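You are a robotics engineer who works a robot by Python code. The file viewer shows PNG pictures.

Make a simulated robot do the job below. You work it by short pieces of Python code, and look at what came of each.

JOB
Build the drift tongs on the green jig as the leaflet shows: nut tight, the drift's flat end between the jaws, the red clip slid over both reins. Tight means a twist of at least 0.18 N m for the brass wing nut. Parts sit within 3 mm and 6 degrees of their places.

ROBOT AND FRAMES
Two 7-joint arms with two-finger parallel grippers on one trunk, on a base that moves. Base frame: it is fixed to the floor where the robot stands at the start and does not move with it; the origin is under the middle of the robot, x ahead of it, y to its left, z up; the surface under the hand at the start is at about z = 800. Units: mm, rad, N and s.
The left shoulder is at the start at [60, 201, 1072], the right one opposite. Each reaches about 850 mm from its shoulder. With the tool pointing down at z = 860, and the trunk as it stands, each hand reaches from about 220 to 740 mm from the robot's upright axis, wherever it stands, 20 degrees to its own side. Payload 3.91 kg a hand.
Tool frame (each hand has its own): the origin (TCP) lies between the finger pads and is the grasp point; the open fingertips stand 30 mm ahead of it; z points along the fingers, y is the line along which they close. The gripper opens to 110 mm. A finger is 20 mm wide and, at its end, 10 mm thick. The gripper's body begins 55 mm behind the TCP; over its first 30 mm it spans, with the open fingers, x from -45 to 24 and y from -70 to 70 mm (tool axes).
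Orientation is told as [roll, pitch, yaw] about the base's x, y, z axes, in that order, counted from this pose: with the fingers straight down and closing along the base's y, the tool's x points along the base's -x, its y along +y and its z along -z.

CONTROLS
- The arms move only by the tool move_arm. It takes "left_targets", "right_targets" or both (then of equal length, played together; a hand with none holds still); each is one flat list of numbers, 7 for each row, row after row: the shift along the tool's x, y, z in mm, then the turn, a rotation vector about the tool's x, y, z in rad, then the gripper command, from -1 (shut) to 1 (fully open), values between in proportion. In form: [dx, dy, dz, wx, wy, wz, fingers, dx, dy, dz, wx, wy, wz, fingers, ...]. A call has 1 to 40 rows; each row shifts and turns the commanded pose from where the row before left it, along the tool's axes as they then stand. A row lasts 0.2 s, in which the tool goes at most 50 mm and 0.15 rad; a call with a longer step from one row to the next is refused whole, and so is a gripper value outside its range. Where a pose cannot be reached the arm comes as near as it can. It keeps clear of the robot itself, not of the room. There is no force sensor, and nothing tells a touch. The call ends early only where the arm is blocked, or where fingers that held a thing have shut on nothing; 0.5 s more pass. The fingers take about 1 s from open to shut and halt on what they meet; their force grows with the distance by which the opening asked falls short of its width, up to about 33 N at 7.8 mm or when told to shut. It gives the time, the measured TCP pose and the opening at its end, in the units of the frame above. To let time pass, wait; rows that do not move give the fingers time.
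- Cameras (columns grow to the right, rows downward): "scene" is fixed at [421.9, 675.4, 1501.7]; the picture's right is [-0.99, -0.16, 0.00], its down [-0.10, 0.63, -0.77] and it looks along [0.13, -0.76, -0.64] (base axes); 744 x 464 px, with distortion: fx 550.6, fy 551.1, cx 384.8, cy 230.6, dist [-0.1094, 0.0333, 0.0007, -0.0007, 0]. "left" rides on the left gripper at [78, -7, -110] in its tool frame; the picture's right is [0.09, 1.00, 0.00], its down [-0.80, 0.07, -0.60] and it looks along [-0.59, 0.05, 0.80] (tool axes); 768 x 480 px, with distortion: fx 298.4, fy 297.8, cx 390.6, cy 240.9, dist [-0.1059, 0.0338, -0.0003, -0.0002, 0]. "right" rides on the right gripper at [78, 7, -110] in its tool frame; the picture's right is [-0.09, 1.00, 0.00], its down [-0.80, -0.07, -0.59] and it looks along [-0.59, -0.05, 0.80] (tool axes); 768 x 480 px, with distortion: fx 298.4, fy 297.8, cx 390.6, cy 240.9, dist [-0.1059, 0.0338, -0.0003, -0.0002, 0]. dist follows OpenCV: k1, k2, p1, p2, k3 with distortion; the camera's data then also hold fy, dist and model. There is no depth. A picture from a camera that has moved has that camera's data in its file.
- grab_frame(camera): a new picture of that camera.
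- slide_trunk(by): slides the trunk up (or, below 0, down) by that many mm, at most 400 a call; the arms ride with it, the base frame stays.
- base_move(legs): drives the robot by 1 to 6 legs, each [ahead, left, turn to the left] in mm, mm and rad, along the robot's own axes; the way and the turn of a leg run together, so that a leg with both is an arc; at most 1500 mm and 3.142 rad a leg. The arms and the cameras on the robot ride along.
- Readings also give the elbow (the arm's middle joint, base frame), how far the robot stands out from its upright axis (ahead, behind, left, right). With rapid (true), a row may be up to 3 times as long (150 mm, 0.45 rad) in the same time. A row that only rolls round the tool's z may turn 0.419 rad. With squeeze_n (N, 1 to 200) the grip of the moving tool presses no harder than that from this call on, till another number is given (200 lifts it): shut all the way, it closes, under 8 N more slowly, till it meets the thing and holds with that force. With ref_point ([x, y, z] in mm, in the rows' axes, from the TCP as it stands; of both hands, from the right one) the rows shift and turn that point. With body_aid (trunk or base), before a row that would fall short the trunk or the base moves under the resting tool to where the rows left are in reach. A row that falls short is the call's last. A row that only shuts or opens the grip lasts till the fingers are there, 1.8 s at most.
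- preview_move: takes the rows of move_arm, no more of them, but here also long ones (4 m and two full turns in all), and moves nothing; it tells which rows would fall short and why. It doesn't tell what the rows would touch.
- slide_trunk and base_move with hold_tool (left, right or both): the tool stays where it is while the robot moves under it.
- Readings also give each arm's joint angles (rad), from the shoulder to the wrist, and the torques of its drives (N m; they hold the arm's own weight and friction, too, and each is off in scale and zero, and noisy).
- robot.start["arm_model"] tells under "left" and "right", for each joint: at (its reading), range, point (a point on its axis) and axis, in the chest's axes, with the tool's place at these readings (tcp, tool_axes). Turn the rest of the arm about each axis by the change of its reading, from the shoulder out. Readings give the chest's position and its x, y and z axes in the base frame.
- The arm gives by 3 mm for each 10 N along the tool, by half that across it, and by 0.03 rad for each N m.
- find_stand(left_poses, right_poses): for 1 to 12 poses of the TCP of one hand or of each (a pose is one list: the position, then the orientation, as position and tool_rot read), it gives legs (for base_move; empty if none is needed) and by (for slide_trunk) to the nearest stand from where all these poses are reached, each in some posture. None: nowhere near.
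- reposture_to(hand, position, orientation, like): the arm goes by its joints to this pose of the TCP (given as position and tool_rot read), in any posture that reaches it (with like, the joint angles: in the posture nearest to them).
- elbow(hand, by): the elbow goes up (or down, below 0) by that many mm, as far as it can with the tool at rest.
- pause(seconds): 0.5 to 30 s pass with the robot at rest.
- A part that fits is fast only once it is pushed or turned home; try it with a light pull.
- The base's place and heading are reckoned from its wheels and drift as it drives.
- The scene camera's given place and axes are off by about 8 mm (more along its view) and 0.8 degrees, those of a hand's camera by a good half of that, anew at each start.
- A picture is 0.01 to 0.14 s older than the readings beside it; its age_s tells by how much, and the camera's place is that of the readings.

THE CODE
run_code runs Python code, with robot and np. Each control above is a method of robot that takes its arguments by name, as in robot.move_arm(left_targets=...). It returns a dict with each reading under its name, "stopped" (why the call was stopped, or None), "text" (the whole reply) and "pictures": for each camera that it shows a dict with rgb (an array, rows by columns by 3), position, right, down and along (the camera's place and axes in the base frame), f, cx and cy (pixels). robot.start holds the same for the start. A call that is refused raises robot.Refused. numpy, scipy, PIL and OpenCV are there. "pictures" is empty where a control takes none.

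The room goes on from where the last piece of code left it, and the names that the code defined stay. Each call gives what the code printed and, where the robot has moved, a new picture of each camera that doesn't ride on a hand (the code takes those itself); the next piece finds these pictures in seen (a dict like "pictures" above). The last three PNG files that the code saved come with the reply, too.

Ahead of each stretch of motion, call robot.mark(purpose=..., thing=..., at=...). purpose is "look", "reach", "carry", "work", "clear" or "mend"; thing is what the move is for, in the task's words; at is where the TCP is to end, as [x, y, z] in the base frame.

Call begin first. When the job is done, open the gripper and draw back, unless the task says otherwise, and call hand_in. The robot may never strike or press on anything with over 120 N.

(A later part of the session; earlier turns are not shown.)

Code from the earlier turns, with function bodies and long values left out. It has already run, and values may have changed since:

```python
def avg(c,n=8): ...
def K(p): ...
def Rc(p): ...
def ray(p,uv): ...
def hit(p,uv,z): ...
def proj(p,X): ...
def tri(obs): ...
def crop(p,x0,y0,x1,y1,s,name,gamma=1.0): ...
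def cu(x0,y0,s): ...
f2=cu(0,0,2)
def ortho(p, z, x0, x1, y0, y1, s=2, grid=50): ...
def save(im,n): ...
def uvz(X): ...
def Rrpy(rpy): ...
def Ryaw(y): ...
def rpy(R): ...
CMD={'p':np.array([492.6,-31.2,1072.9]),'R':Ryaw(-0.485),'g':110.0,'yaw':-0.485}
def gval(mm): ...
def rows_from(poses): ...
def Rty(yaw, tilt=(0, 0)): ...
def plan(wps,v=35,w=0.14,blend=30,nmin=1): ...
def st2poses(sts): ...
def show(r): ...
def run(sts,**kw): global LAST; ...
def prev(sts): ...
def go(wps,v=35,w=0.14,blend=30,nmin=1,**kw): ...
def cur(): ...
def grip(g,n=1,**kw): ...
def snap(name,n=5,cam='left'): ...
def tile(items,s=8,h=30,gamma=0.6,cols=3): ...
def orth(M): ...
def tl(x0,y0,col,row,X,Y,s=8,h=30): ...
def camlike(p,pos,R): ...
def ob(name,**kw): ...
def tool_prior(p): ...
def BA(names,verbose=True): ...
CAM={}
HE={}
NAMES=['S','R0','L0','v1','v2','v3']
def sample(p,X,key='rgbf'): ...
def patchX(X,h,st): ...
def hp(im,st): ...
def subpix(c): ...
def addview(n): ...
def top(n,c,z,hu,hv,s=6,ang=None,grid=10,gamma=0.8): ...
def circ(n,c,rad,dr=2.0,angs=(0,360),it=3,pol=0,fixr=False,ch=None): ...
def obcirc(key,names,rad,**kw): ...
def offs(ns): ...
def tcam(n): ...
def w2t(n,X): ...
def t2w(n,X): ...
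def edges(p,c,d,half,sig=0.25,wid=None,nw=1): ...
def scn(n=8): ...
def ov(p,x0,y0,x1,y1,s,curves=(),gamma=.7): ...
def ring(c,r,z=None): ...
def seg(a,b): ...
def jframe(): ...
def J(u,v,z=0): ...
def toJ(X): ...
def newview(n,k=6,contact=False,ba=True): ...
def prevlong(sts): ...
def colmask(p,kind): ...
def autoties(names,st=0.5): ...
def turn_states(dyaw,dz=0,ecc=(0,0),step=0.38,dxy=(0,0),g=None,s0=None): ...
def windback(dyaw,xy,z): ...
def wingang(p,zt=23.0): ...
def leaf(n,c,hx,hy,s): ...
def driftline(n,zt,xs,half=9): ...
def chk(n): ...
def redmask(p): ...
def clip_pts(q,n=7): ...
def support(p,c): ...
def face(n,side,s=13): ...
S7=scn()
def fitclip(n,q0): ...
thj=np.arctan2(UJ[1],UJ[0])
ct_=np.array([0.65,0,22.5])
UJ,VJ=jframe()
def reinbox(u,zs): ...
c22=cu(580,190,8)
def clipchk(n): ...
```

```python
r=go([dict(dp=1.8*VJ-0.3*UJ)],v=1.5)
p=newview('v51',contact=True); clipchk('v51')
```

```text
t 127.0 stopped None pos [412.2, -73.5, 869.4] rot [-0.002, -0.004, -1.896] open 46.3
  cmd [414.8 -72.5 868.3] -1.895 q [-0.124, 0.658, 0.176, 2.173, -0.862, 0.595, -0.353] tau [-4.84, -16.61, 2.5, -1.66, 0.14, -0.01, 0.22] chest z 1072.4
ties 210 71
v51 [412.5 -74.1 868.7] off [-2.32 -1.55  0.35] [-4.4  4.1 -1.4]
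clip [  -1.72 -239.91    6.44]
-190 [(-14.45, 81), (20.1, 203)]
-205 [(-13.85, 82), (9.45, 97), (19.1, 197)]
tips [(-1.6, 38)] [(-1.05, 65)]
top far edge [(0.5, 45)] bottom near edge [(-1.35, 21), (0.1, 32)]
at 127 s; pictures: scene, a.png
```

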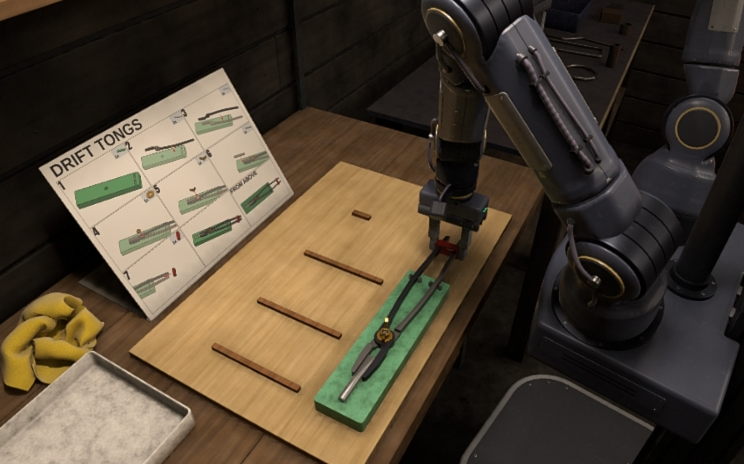

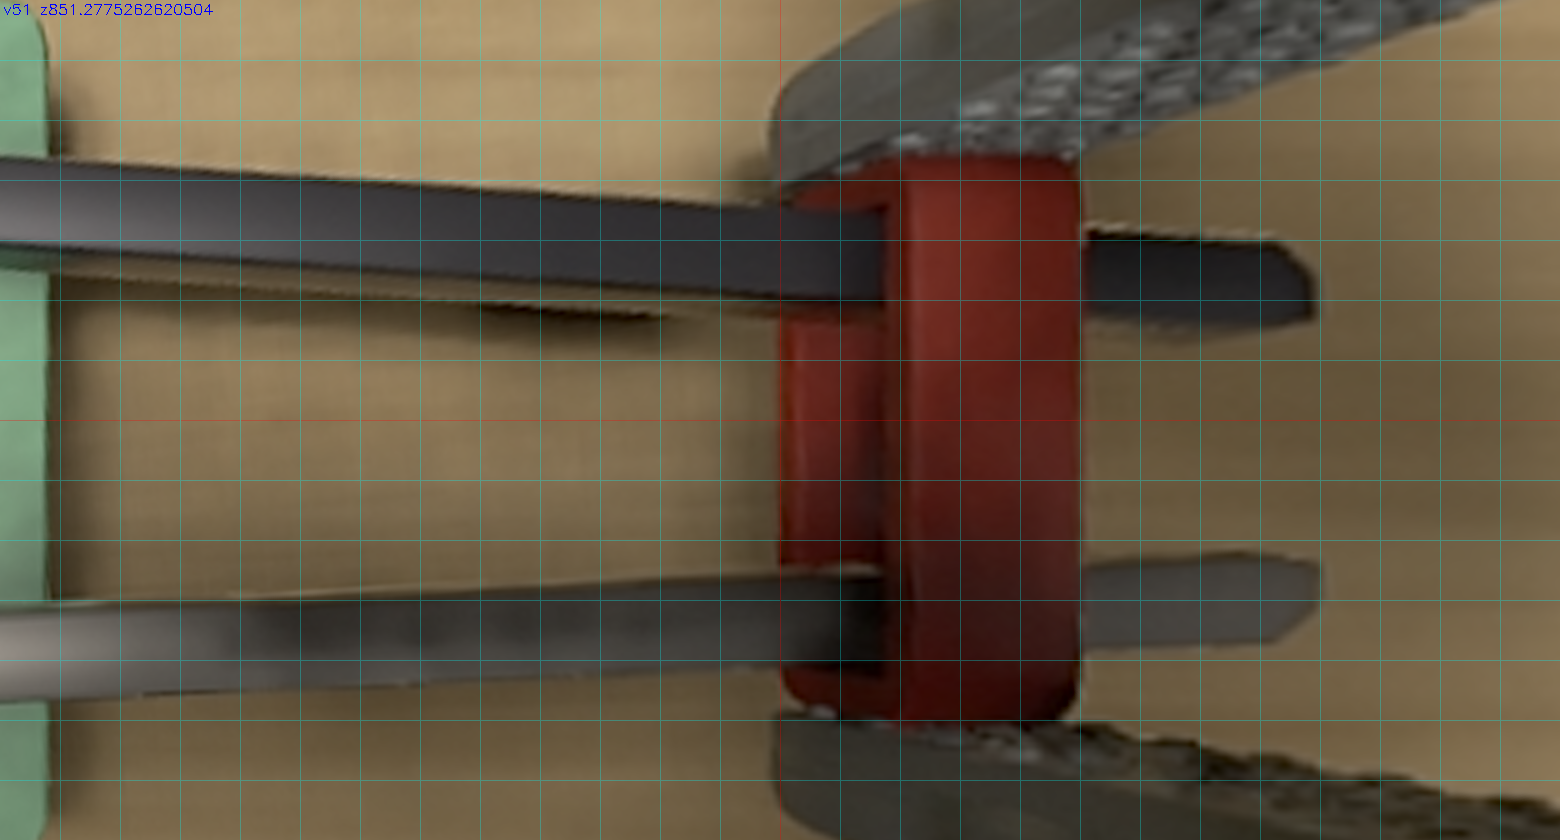

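```python
r=go([dict(dp=1.3*VJ+0.3*UJ)],v=1.5)
p=newview('v52',contact=True); clipchk('v52')
```

```text
t 127.7 stopped None pos [413.2, -73.2, 868.2] rot [-0.004, -0.004, -1.896] open 46.3
  cmd [415.5 -71.4 868.3] -1.895 q [-0.119, 0.658, 0.175, 2.175, -0.864, 0.593, -0.356] tau [-5.51, -16.11, 2.58, -1.74, 0.21, 0.18, 0.21] chest z 1072.5
ties 212 72
v52 [413.2 -72.3 868. ] off [-2.29 -0.95 -0.31] [-3.7  4.6 -1.2]
clip [  -1.6  -238.02    5.84]
-190 [(-14.35, 82), (20.15, 202)]
-205 [(-13.85, 78), (9.45, 87), (19.1, 201)]
tips [(-1.35, 41)] [(-1.25, 77)]
top far edge [(0.5, 46)] bottom near edge [(-1.4, 22), (0.1, 34)]
at 128 s; pictures: scene, a.png
```

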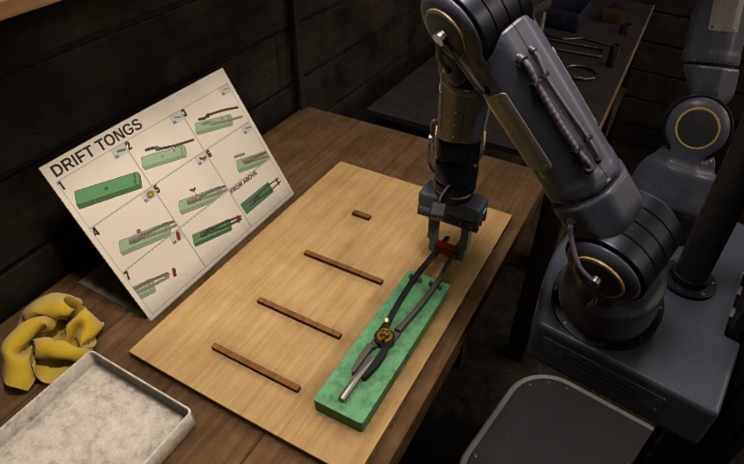

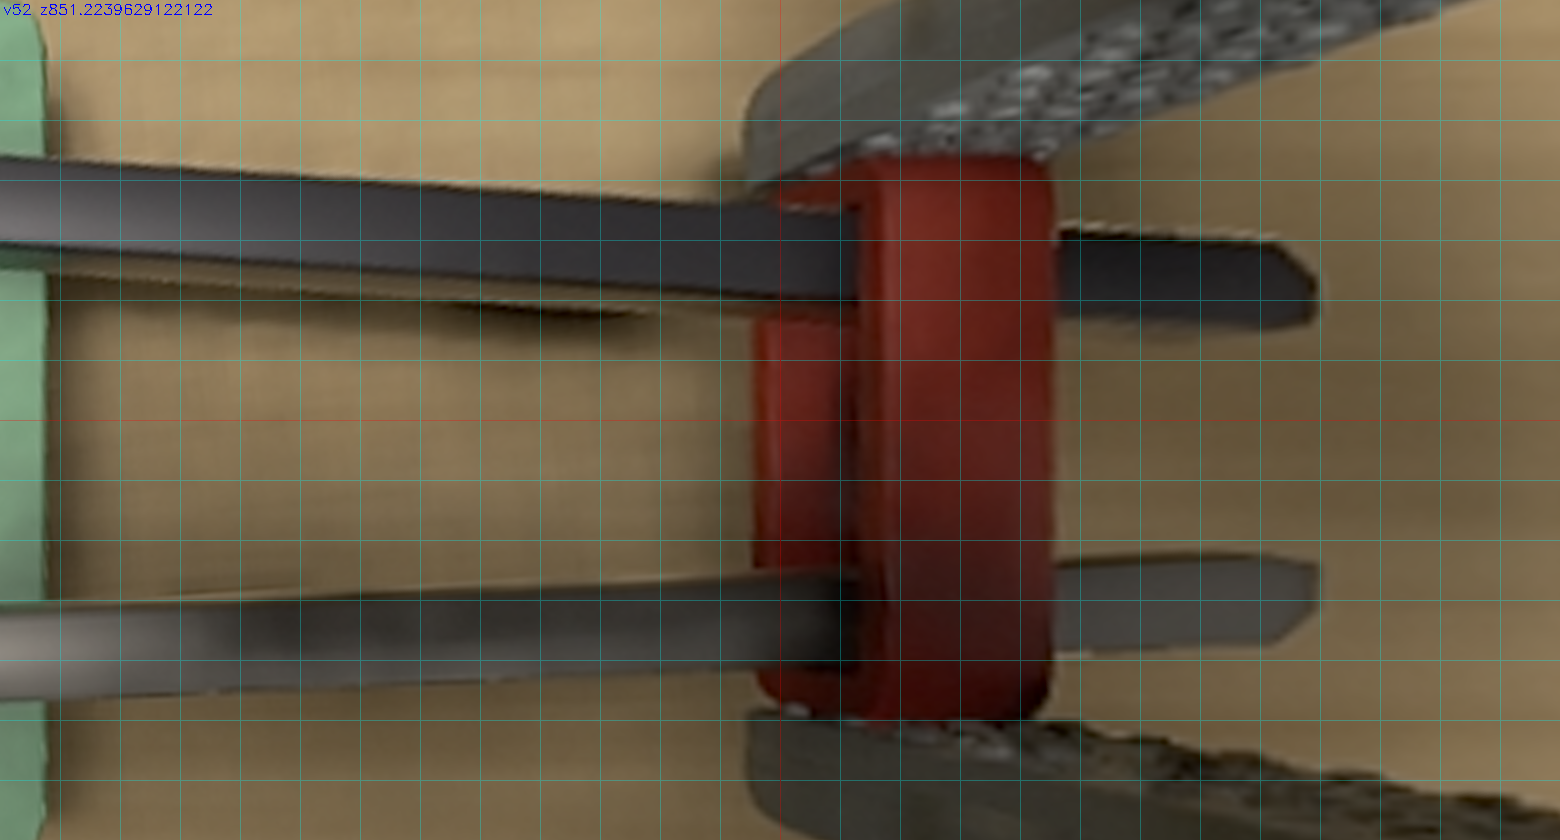

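```python
r=go([dict(dp=-2.8*VJ+0.3*UJ+[0,0,-0.3])],v=1.5)
p=newview('v53',contact=True); clipchk('v53')
```

```text
t 129.0 stopped None pos [413.1, -75.1, 868.4] rot [-0.004, -0.004, -1.896] open 46.3
  cmd [414.9 -74.1 868. ] -1.895 q [-0.124, 0.661, 0.176, 2.168, -0.86, 0.597, -0.354] tau [-6.07, -16.23, 2.6, -1.81, 0.01, -0.19, 0.27] chest z 1072.4
ties 209 70
v53 [413.1 -75.  868.3] off [-1.79 -0.89  0.28] [-3.5  4.9 -1.3]
clip [  -0.85 -240.6     6.09]
-190 [(-14.55, 79), (20.1, 215)]
-205 [(-13.9, 71), (9.5, 97), (19.05, 204)]
tips [(-1.45, 59)] [(-1.1, 62)]
top far edge [(0.5, 47)] bottom near edge [(-1.4, 22), (0.1, 34)]
at 129 s; pictures: scene, a.png
```

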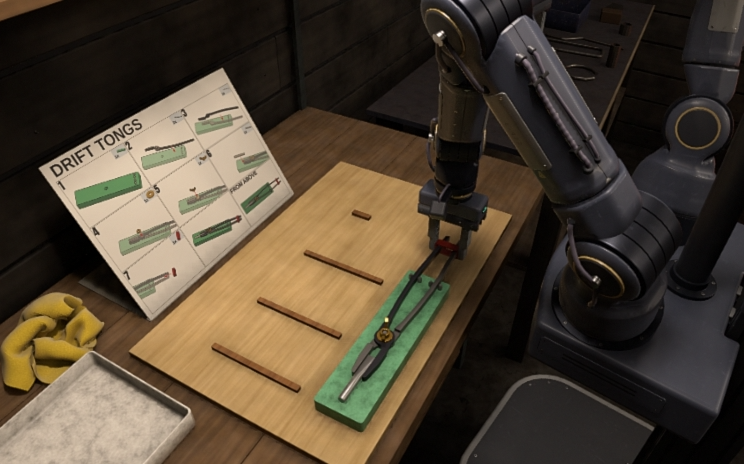

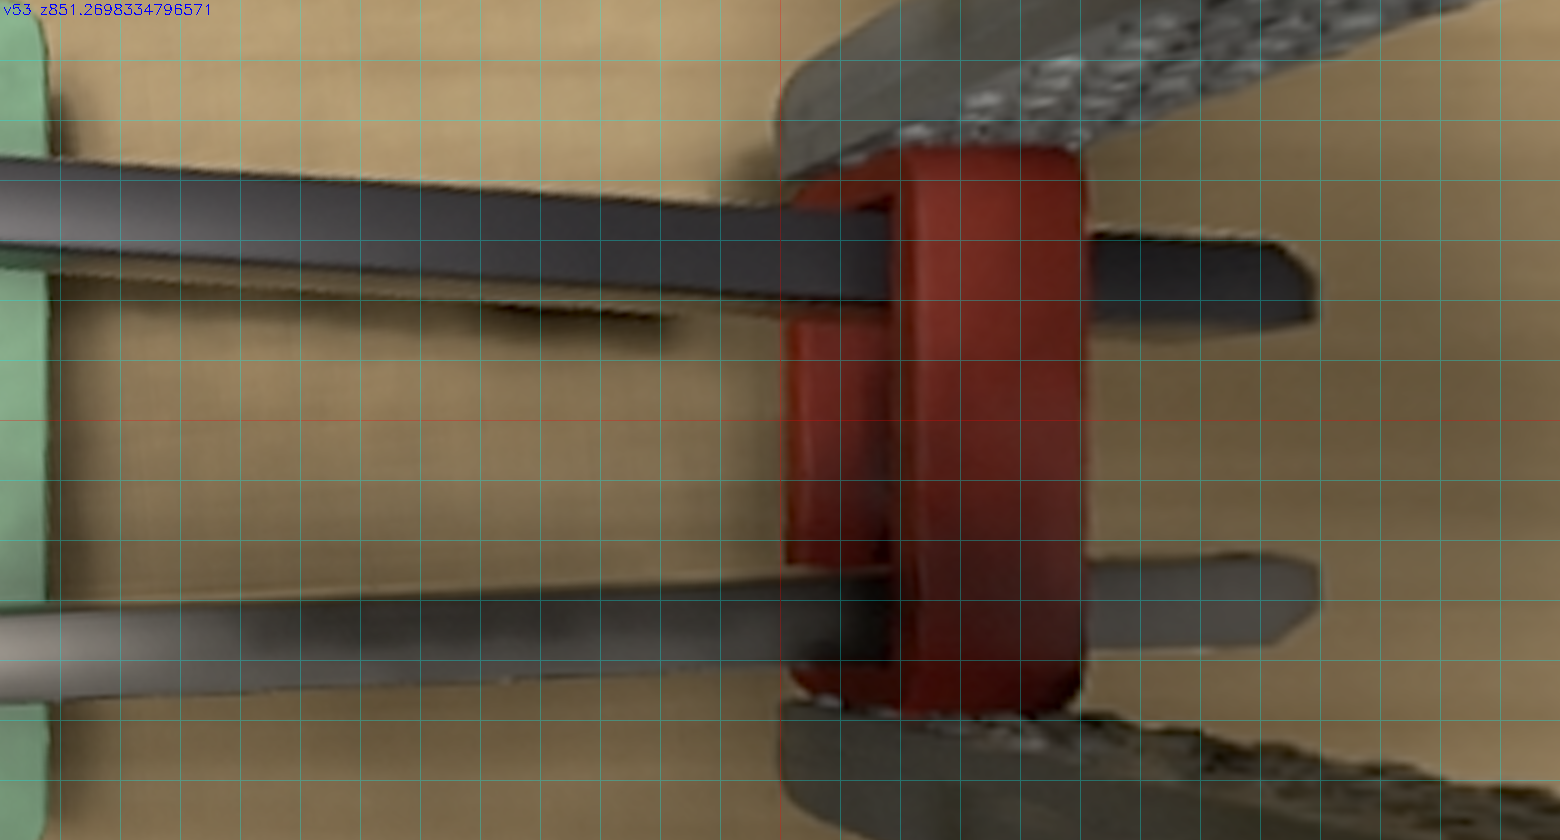

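```python
end=CMD['p']+[0,0,150]-20*VJ
robot.mark(purpose='clear',thing='red clip',at=end.tolist())
r=grip(66)
p=snap('v54')
r=go([dict(dp=[0,0,45]),dict(p=end,g=110)],v=35,blend=15)
p=newview('v55')
save(np.vstack([top('v55',J(0,-215),HE['zj']+z,32,75,s=10,ang=thj,gamma=.7,grid=5) for z in (16,)]),'a.png')
S9=scn(12); save(np.vstack([top(q,J(0,-65),HE['zj']+8,48,220,s=3.5,ang=thj) for q in (S7,S9)]),'b.png')
crop(S9,300,220,490,440,6,'c.png',gamma=.8)
```

```text
t 129.7 stopped None pos [413.8, -74.6, 867.3] rot [-0.006, -0.006, -1.897] open 66.5
  cmd [414.9 -74.1 868. ] -1.895 q [-0.124, 0.663, 0.176, 2.169, -0.862, 0.597, -0.353] tau [-5.51, -15.79, 2.59, -2.02, 0.04, -0.12, 0.23] chest z 1072.4
t 131.7 stopped None pos [407.1, -94.5, 1017.9] rot [-0.004, 0.005, -1.895] open 110.5
  cmd [ 408.5  -93.1 1018. ] -1.895 q [-0.138, 0.346, 0.403, 2.009, -0.501, 1.065, -0.576] tau [-4.77, -12.44, 2.78, -5.34, 0.07, -0.11, 0.27] chest z 1072.4
ties 214 71
v55 [ 407.   -93.7 1018.1] off [-1.55 -0.57  0.04] [ 2.4  2.1 -1.1]
at 132 s; pictures: scene, a.png, b.png, c.png
```

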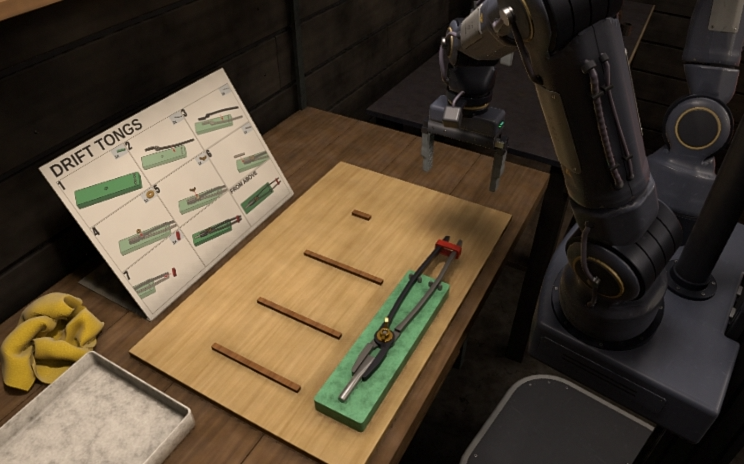

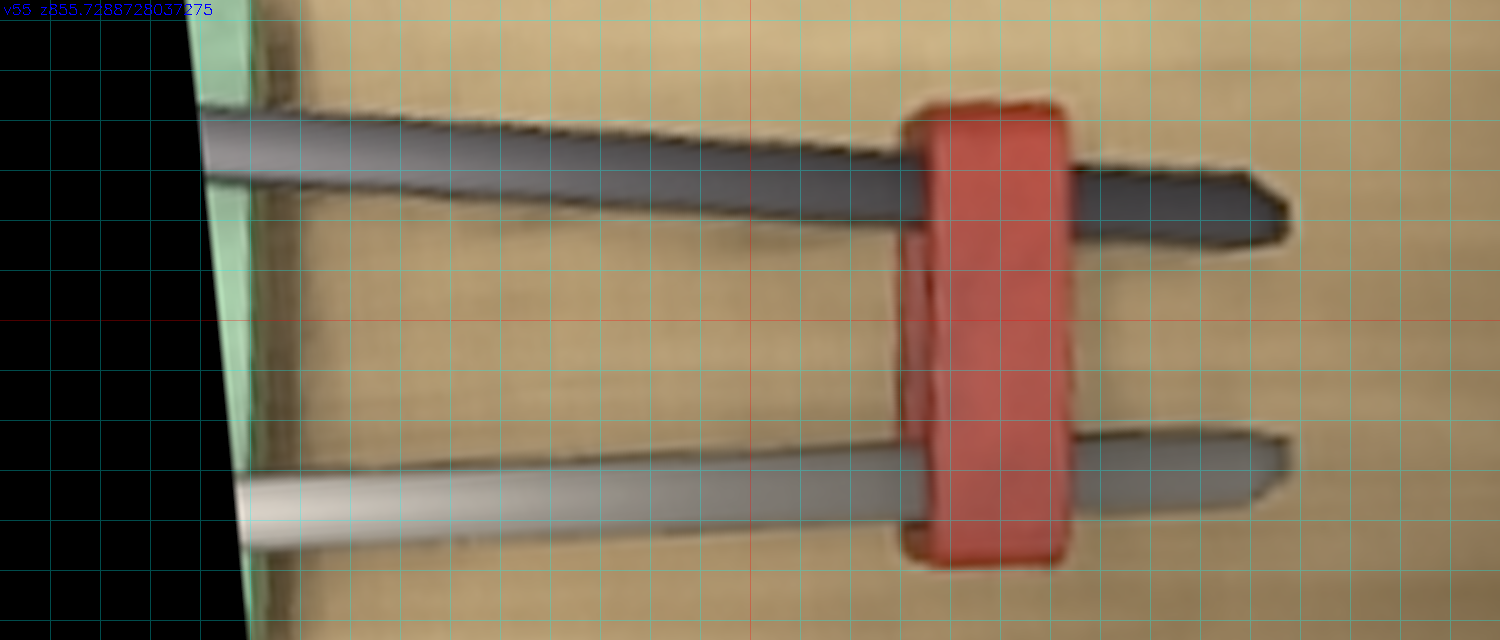

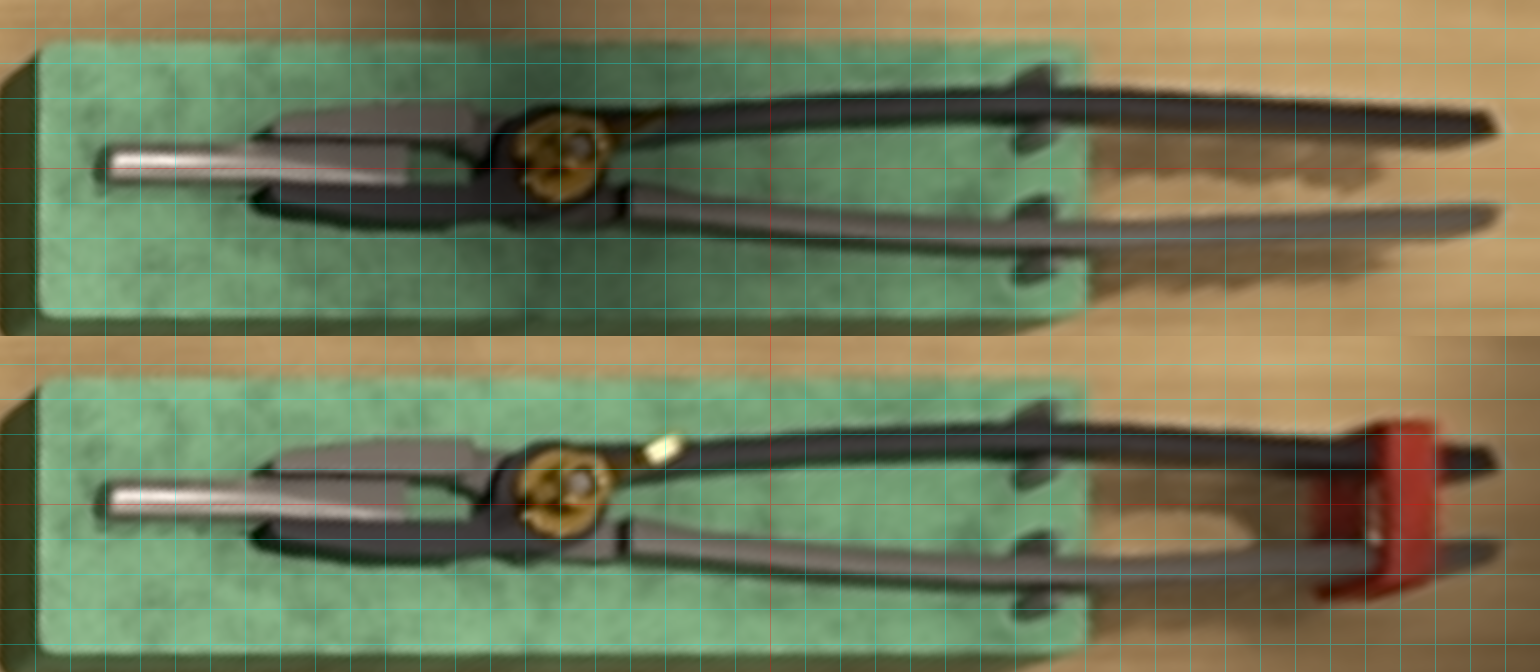

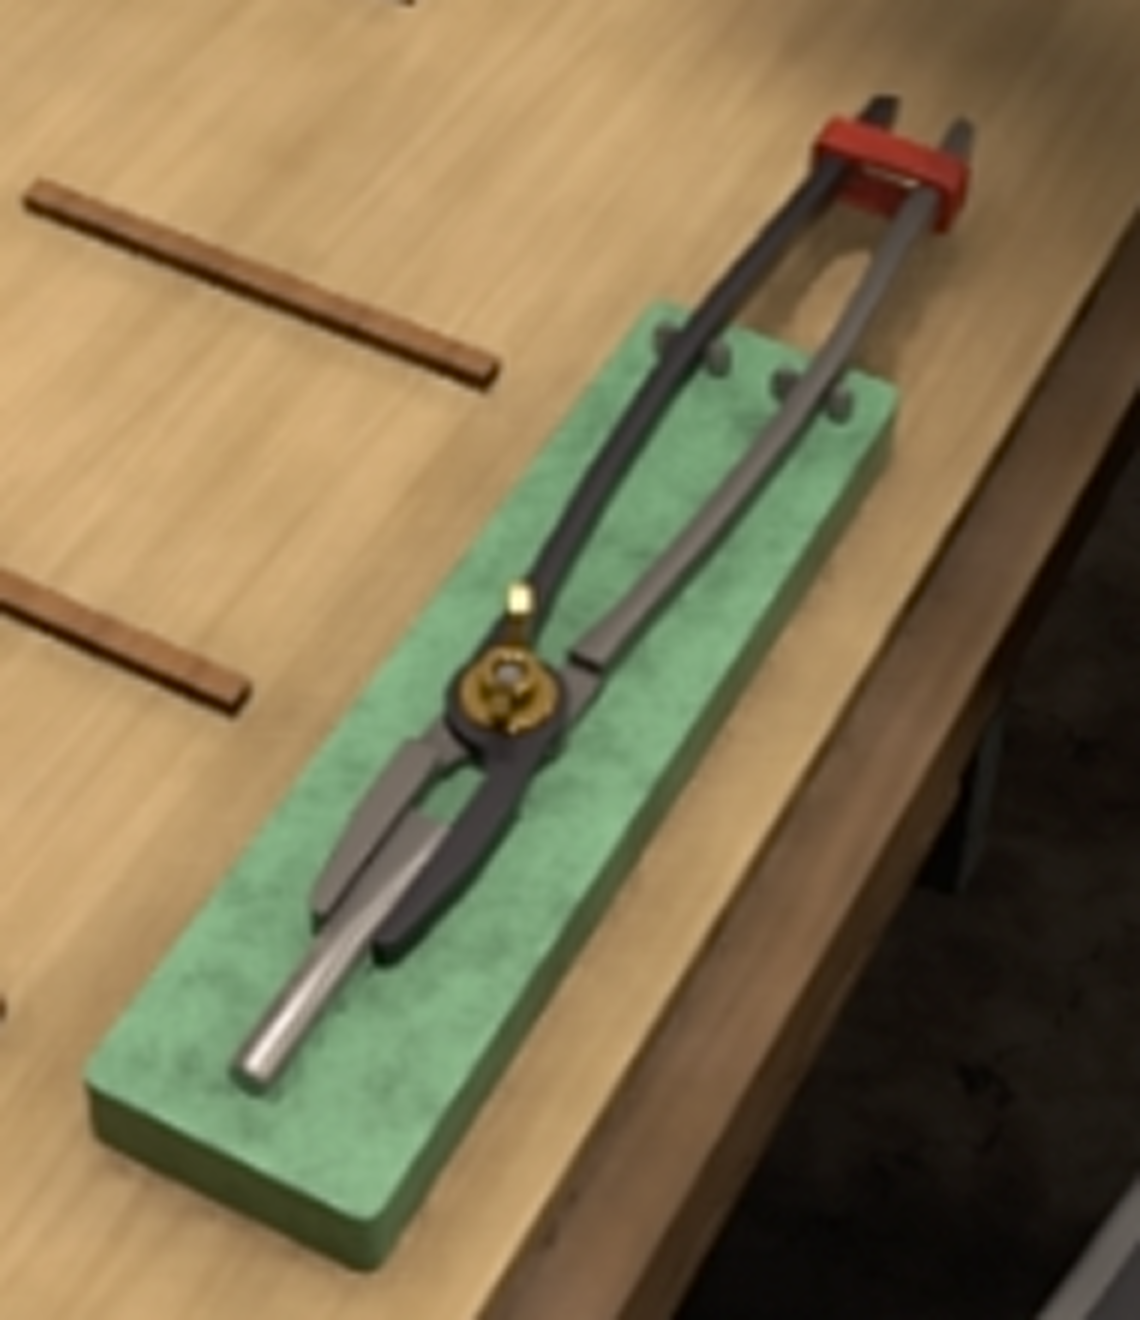

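```python
NAMES+=['v44','v37']; autoties(NAMES); BA(NAMES,False); UJ,VJ=jframe()
for nm_,c in (('v44',CAM['v44']),('scene',S9)):
    us=np.arange(-2.5,5.6,1); vs=[39+max(edges(c,J(u,39,7.5),VJ,3,wid=.4*UJ),key=lambda q:q[1])[0] for u in us]
    print(nm_,np.round(vs,2),'skew deg',np.degrees(np.polyfit(us,vs,1)[0]).round(1))
t_=cu(350,150,8)
a=toJ(hit(CAM['v37'],t_(196,333),HE['zj']+34.5)); h=toJ(hit(CAM['v37'],t_(338,503),HE['zj']+21.8)); print(a,h,'wing angle',np.degrees(np.arctan2(a[0]-h[0],h[1]-a[1])))
save(np.vstack([top(c,J(0,55),HE['zj']+7.5,25,80,s=9,ang=thj,gamma=.7,grid=5) for c in ('v44',S9)]),'a.png')
```

```text
ties 214 71
v44 [38.8  38.65 38.65 38.7  38.6  38.6  38.6  38.6  38.6 ] skew deg -1.1
scene [40.   39.75 36.65 38.7  38.95 39.   39.3  36.75 39.25] skew deg -6.1
[  6.27 -19.03  34.56] [-0.11 -0.09 21.86] wing angle 18.61626397562101
at 132 s; pictures: a.png
```

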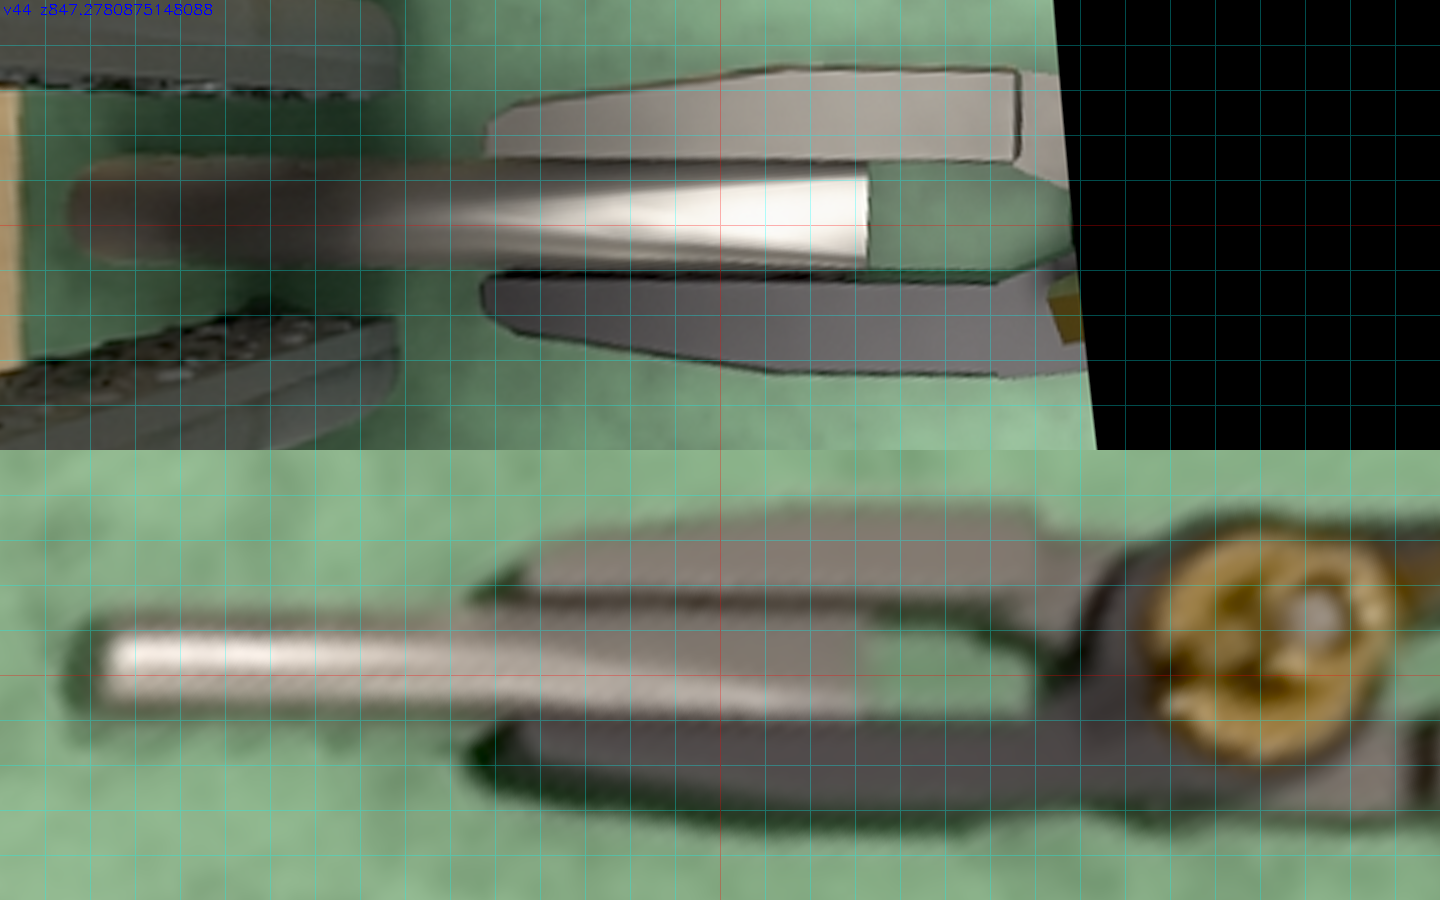

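```python
us=np.arange(-2,5.1,.5); t=np.arange(34,44,.1); vs=[]
for u in us:
    im=sample(S9,np.array([[J(u,v,7.5) for v in t]]))[0][0]; c=(im[:,1]-im[:,0])/im.sum(1); c=(c-c[-10:].mean())/(c[:10].mean()-c[-10:].mean()); vs.append(34+c.sum()*.1)
print(np.round(vs,2),'skew',np.degrees(np.polyfit(us,vs,1)[0]).round(1))
for n in ('v43','v44'): print(n,edges(CAM[n],J(0,55,7.5),UJ,7,wid=1.5*VJ))
```

```text
[38.6  38.66 38.7  38.72 38.72 38.7  38.7  38.69 38.68 38.69 38.69 38.62
 38.51 38.35 38.11] skew -2.7
v43 [(-6.2, 108), (-4.95, 67), (-3.95, 105), (-2.05, 217), (4.5, 204)]
v44 [(-6.35, 106), (-5.15, 58), (-4.1, 119), (-2.25, 190), (4.25, 220)]
at 132 s; pictures: none, as the robot has not moved
```

Request:
hand_in()

```text
Handed in.
```

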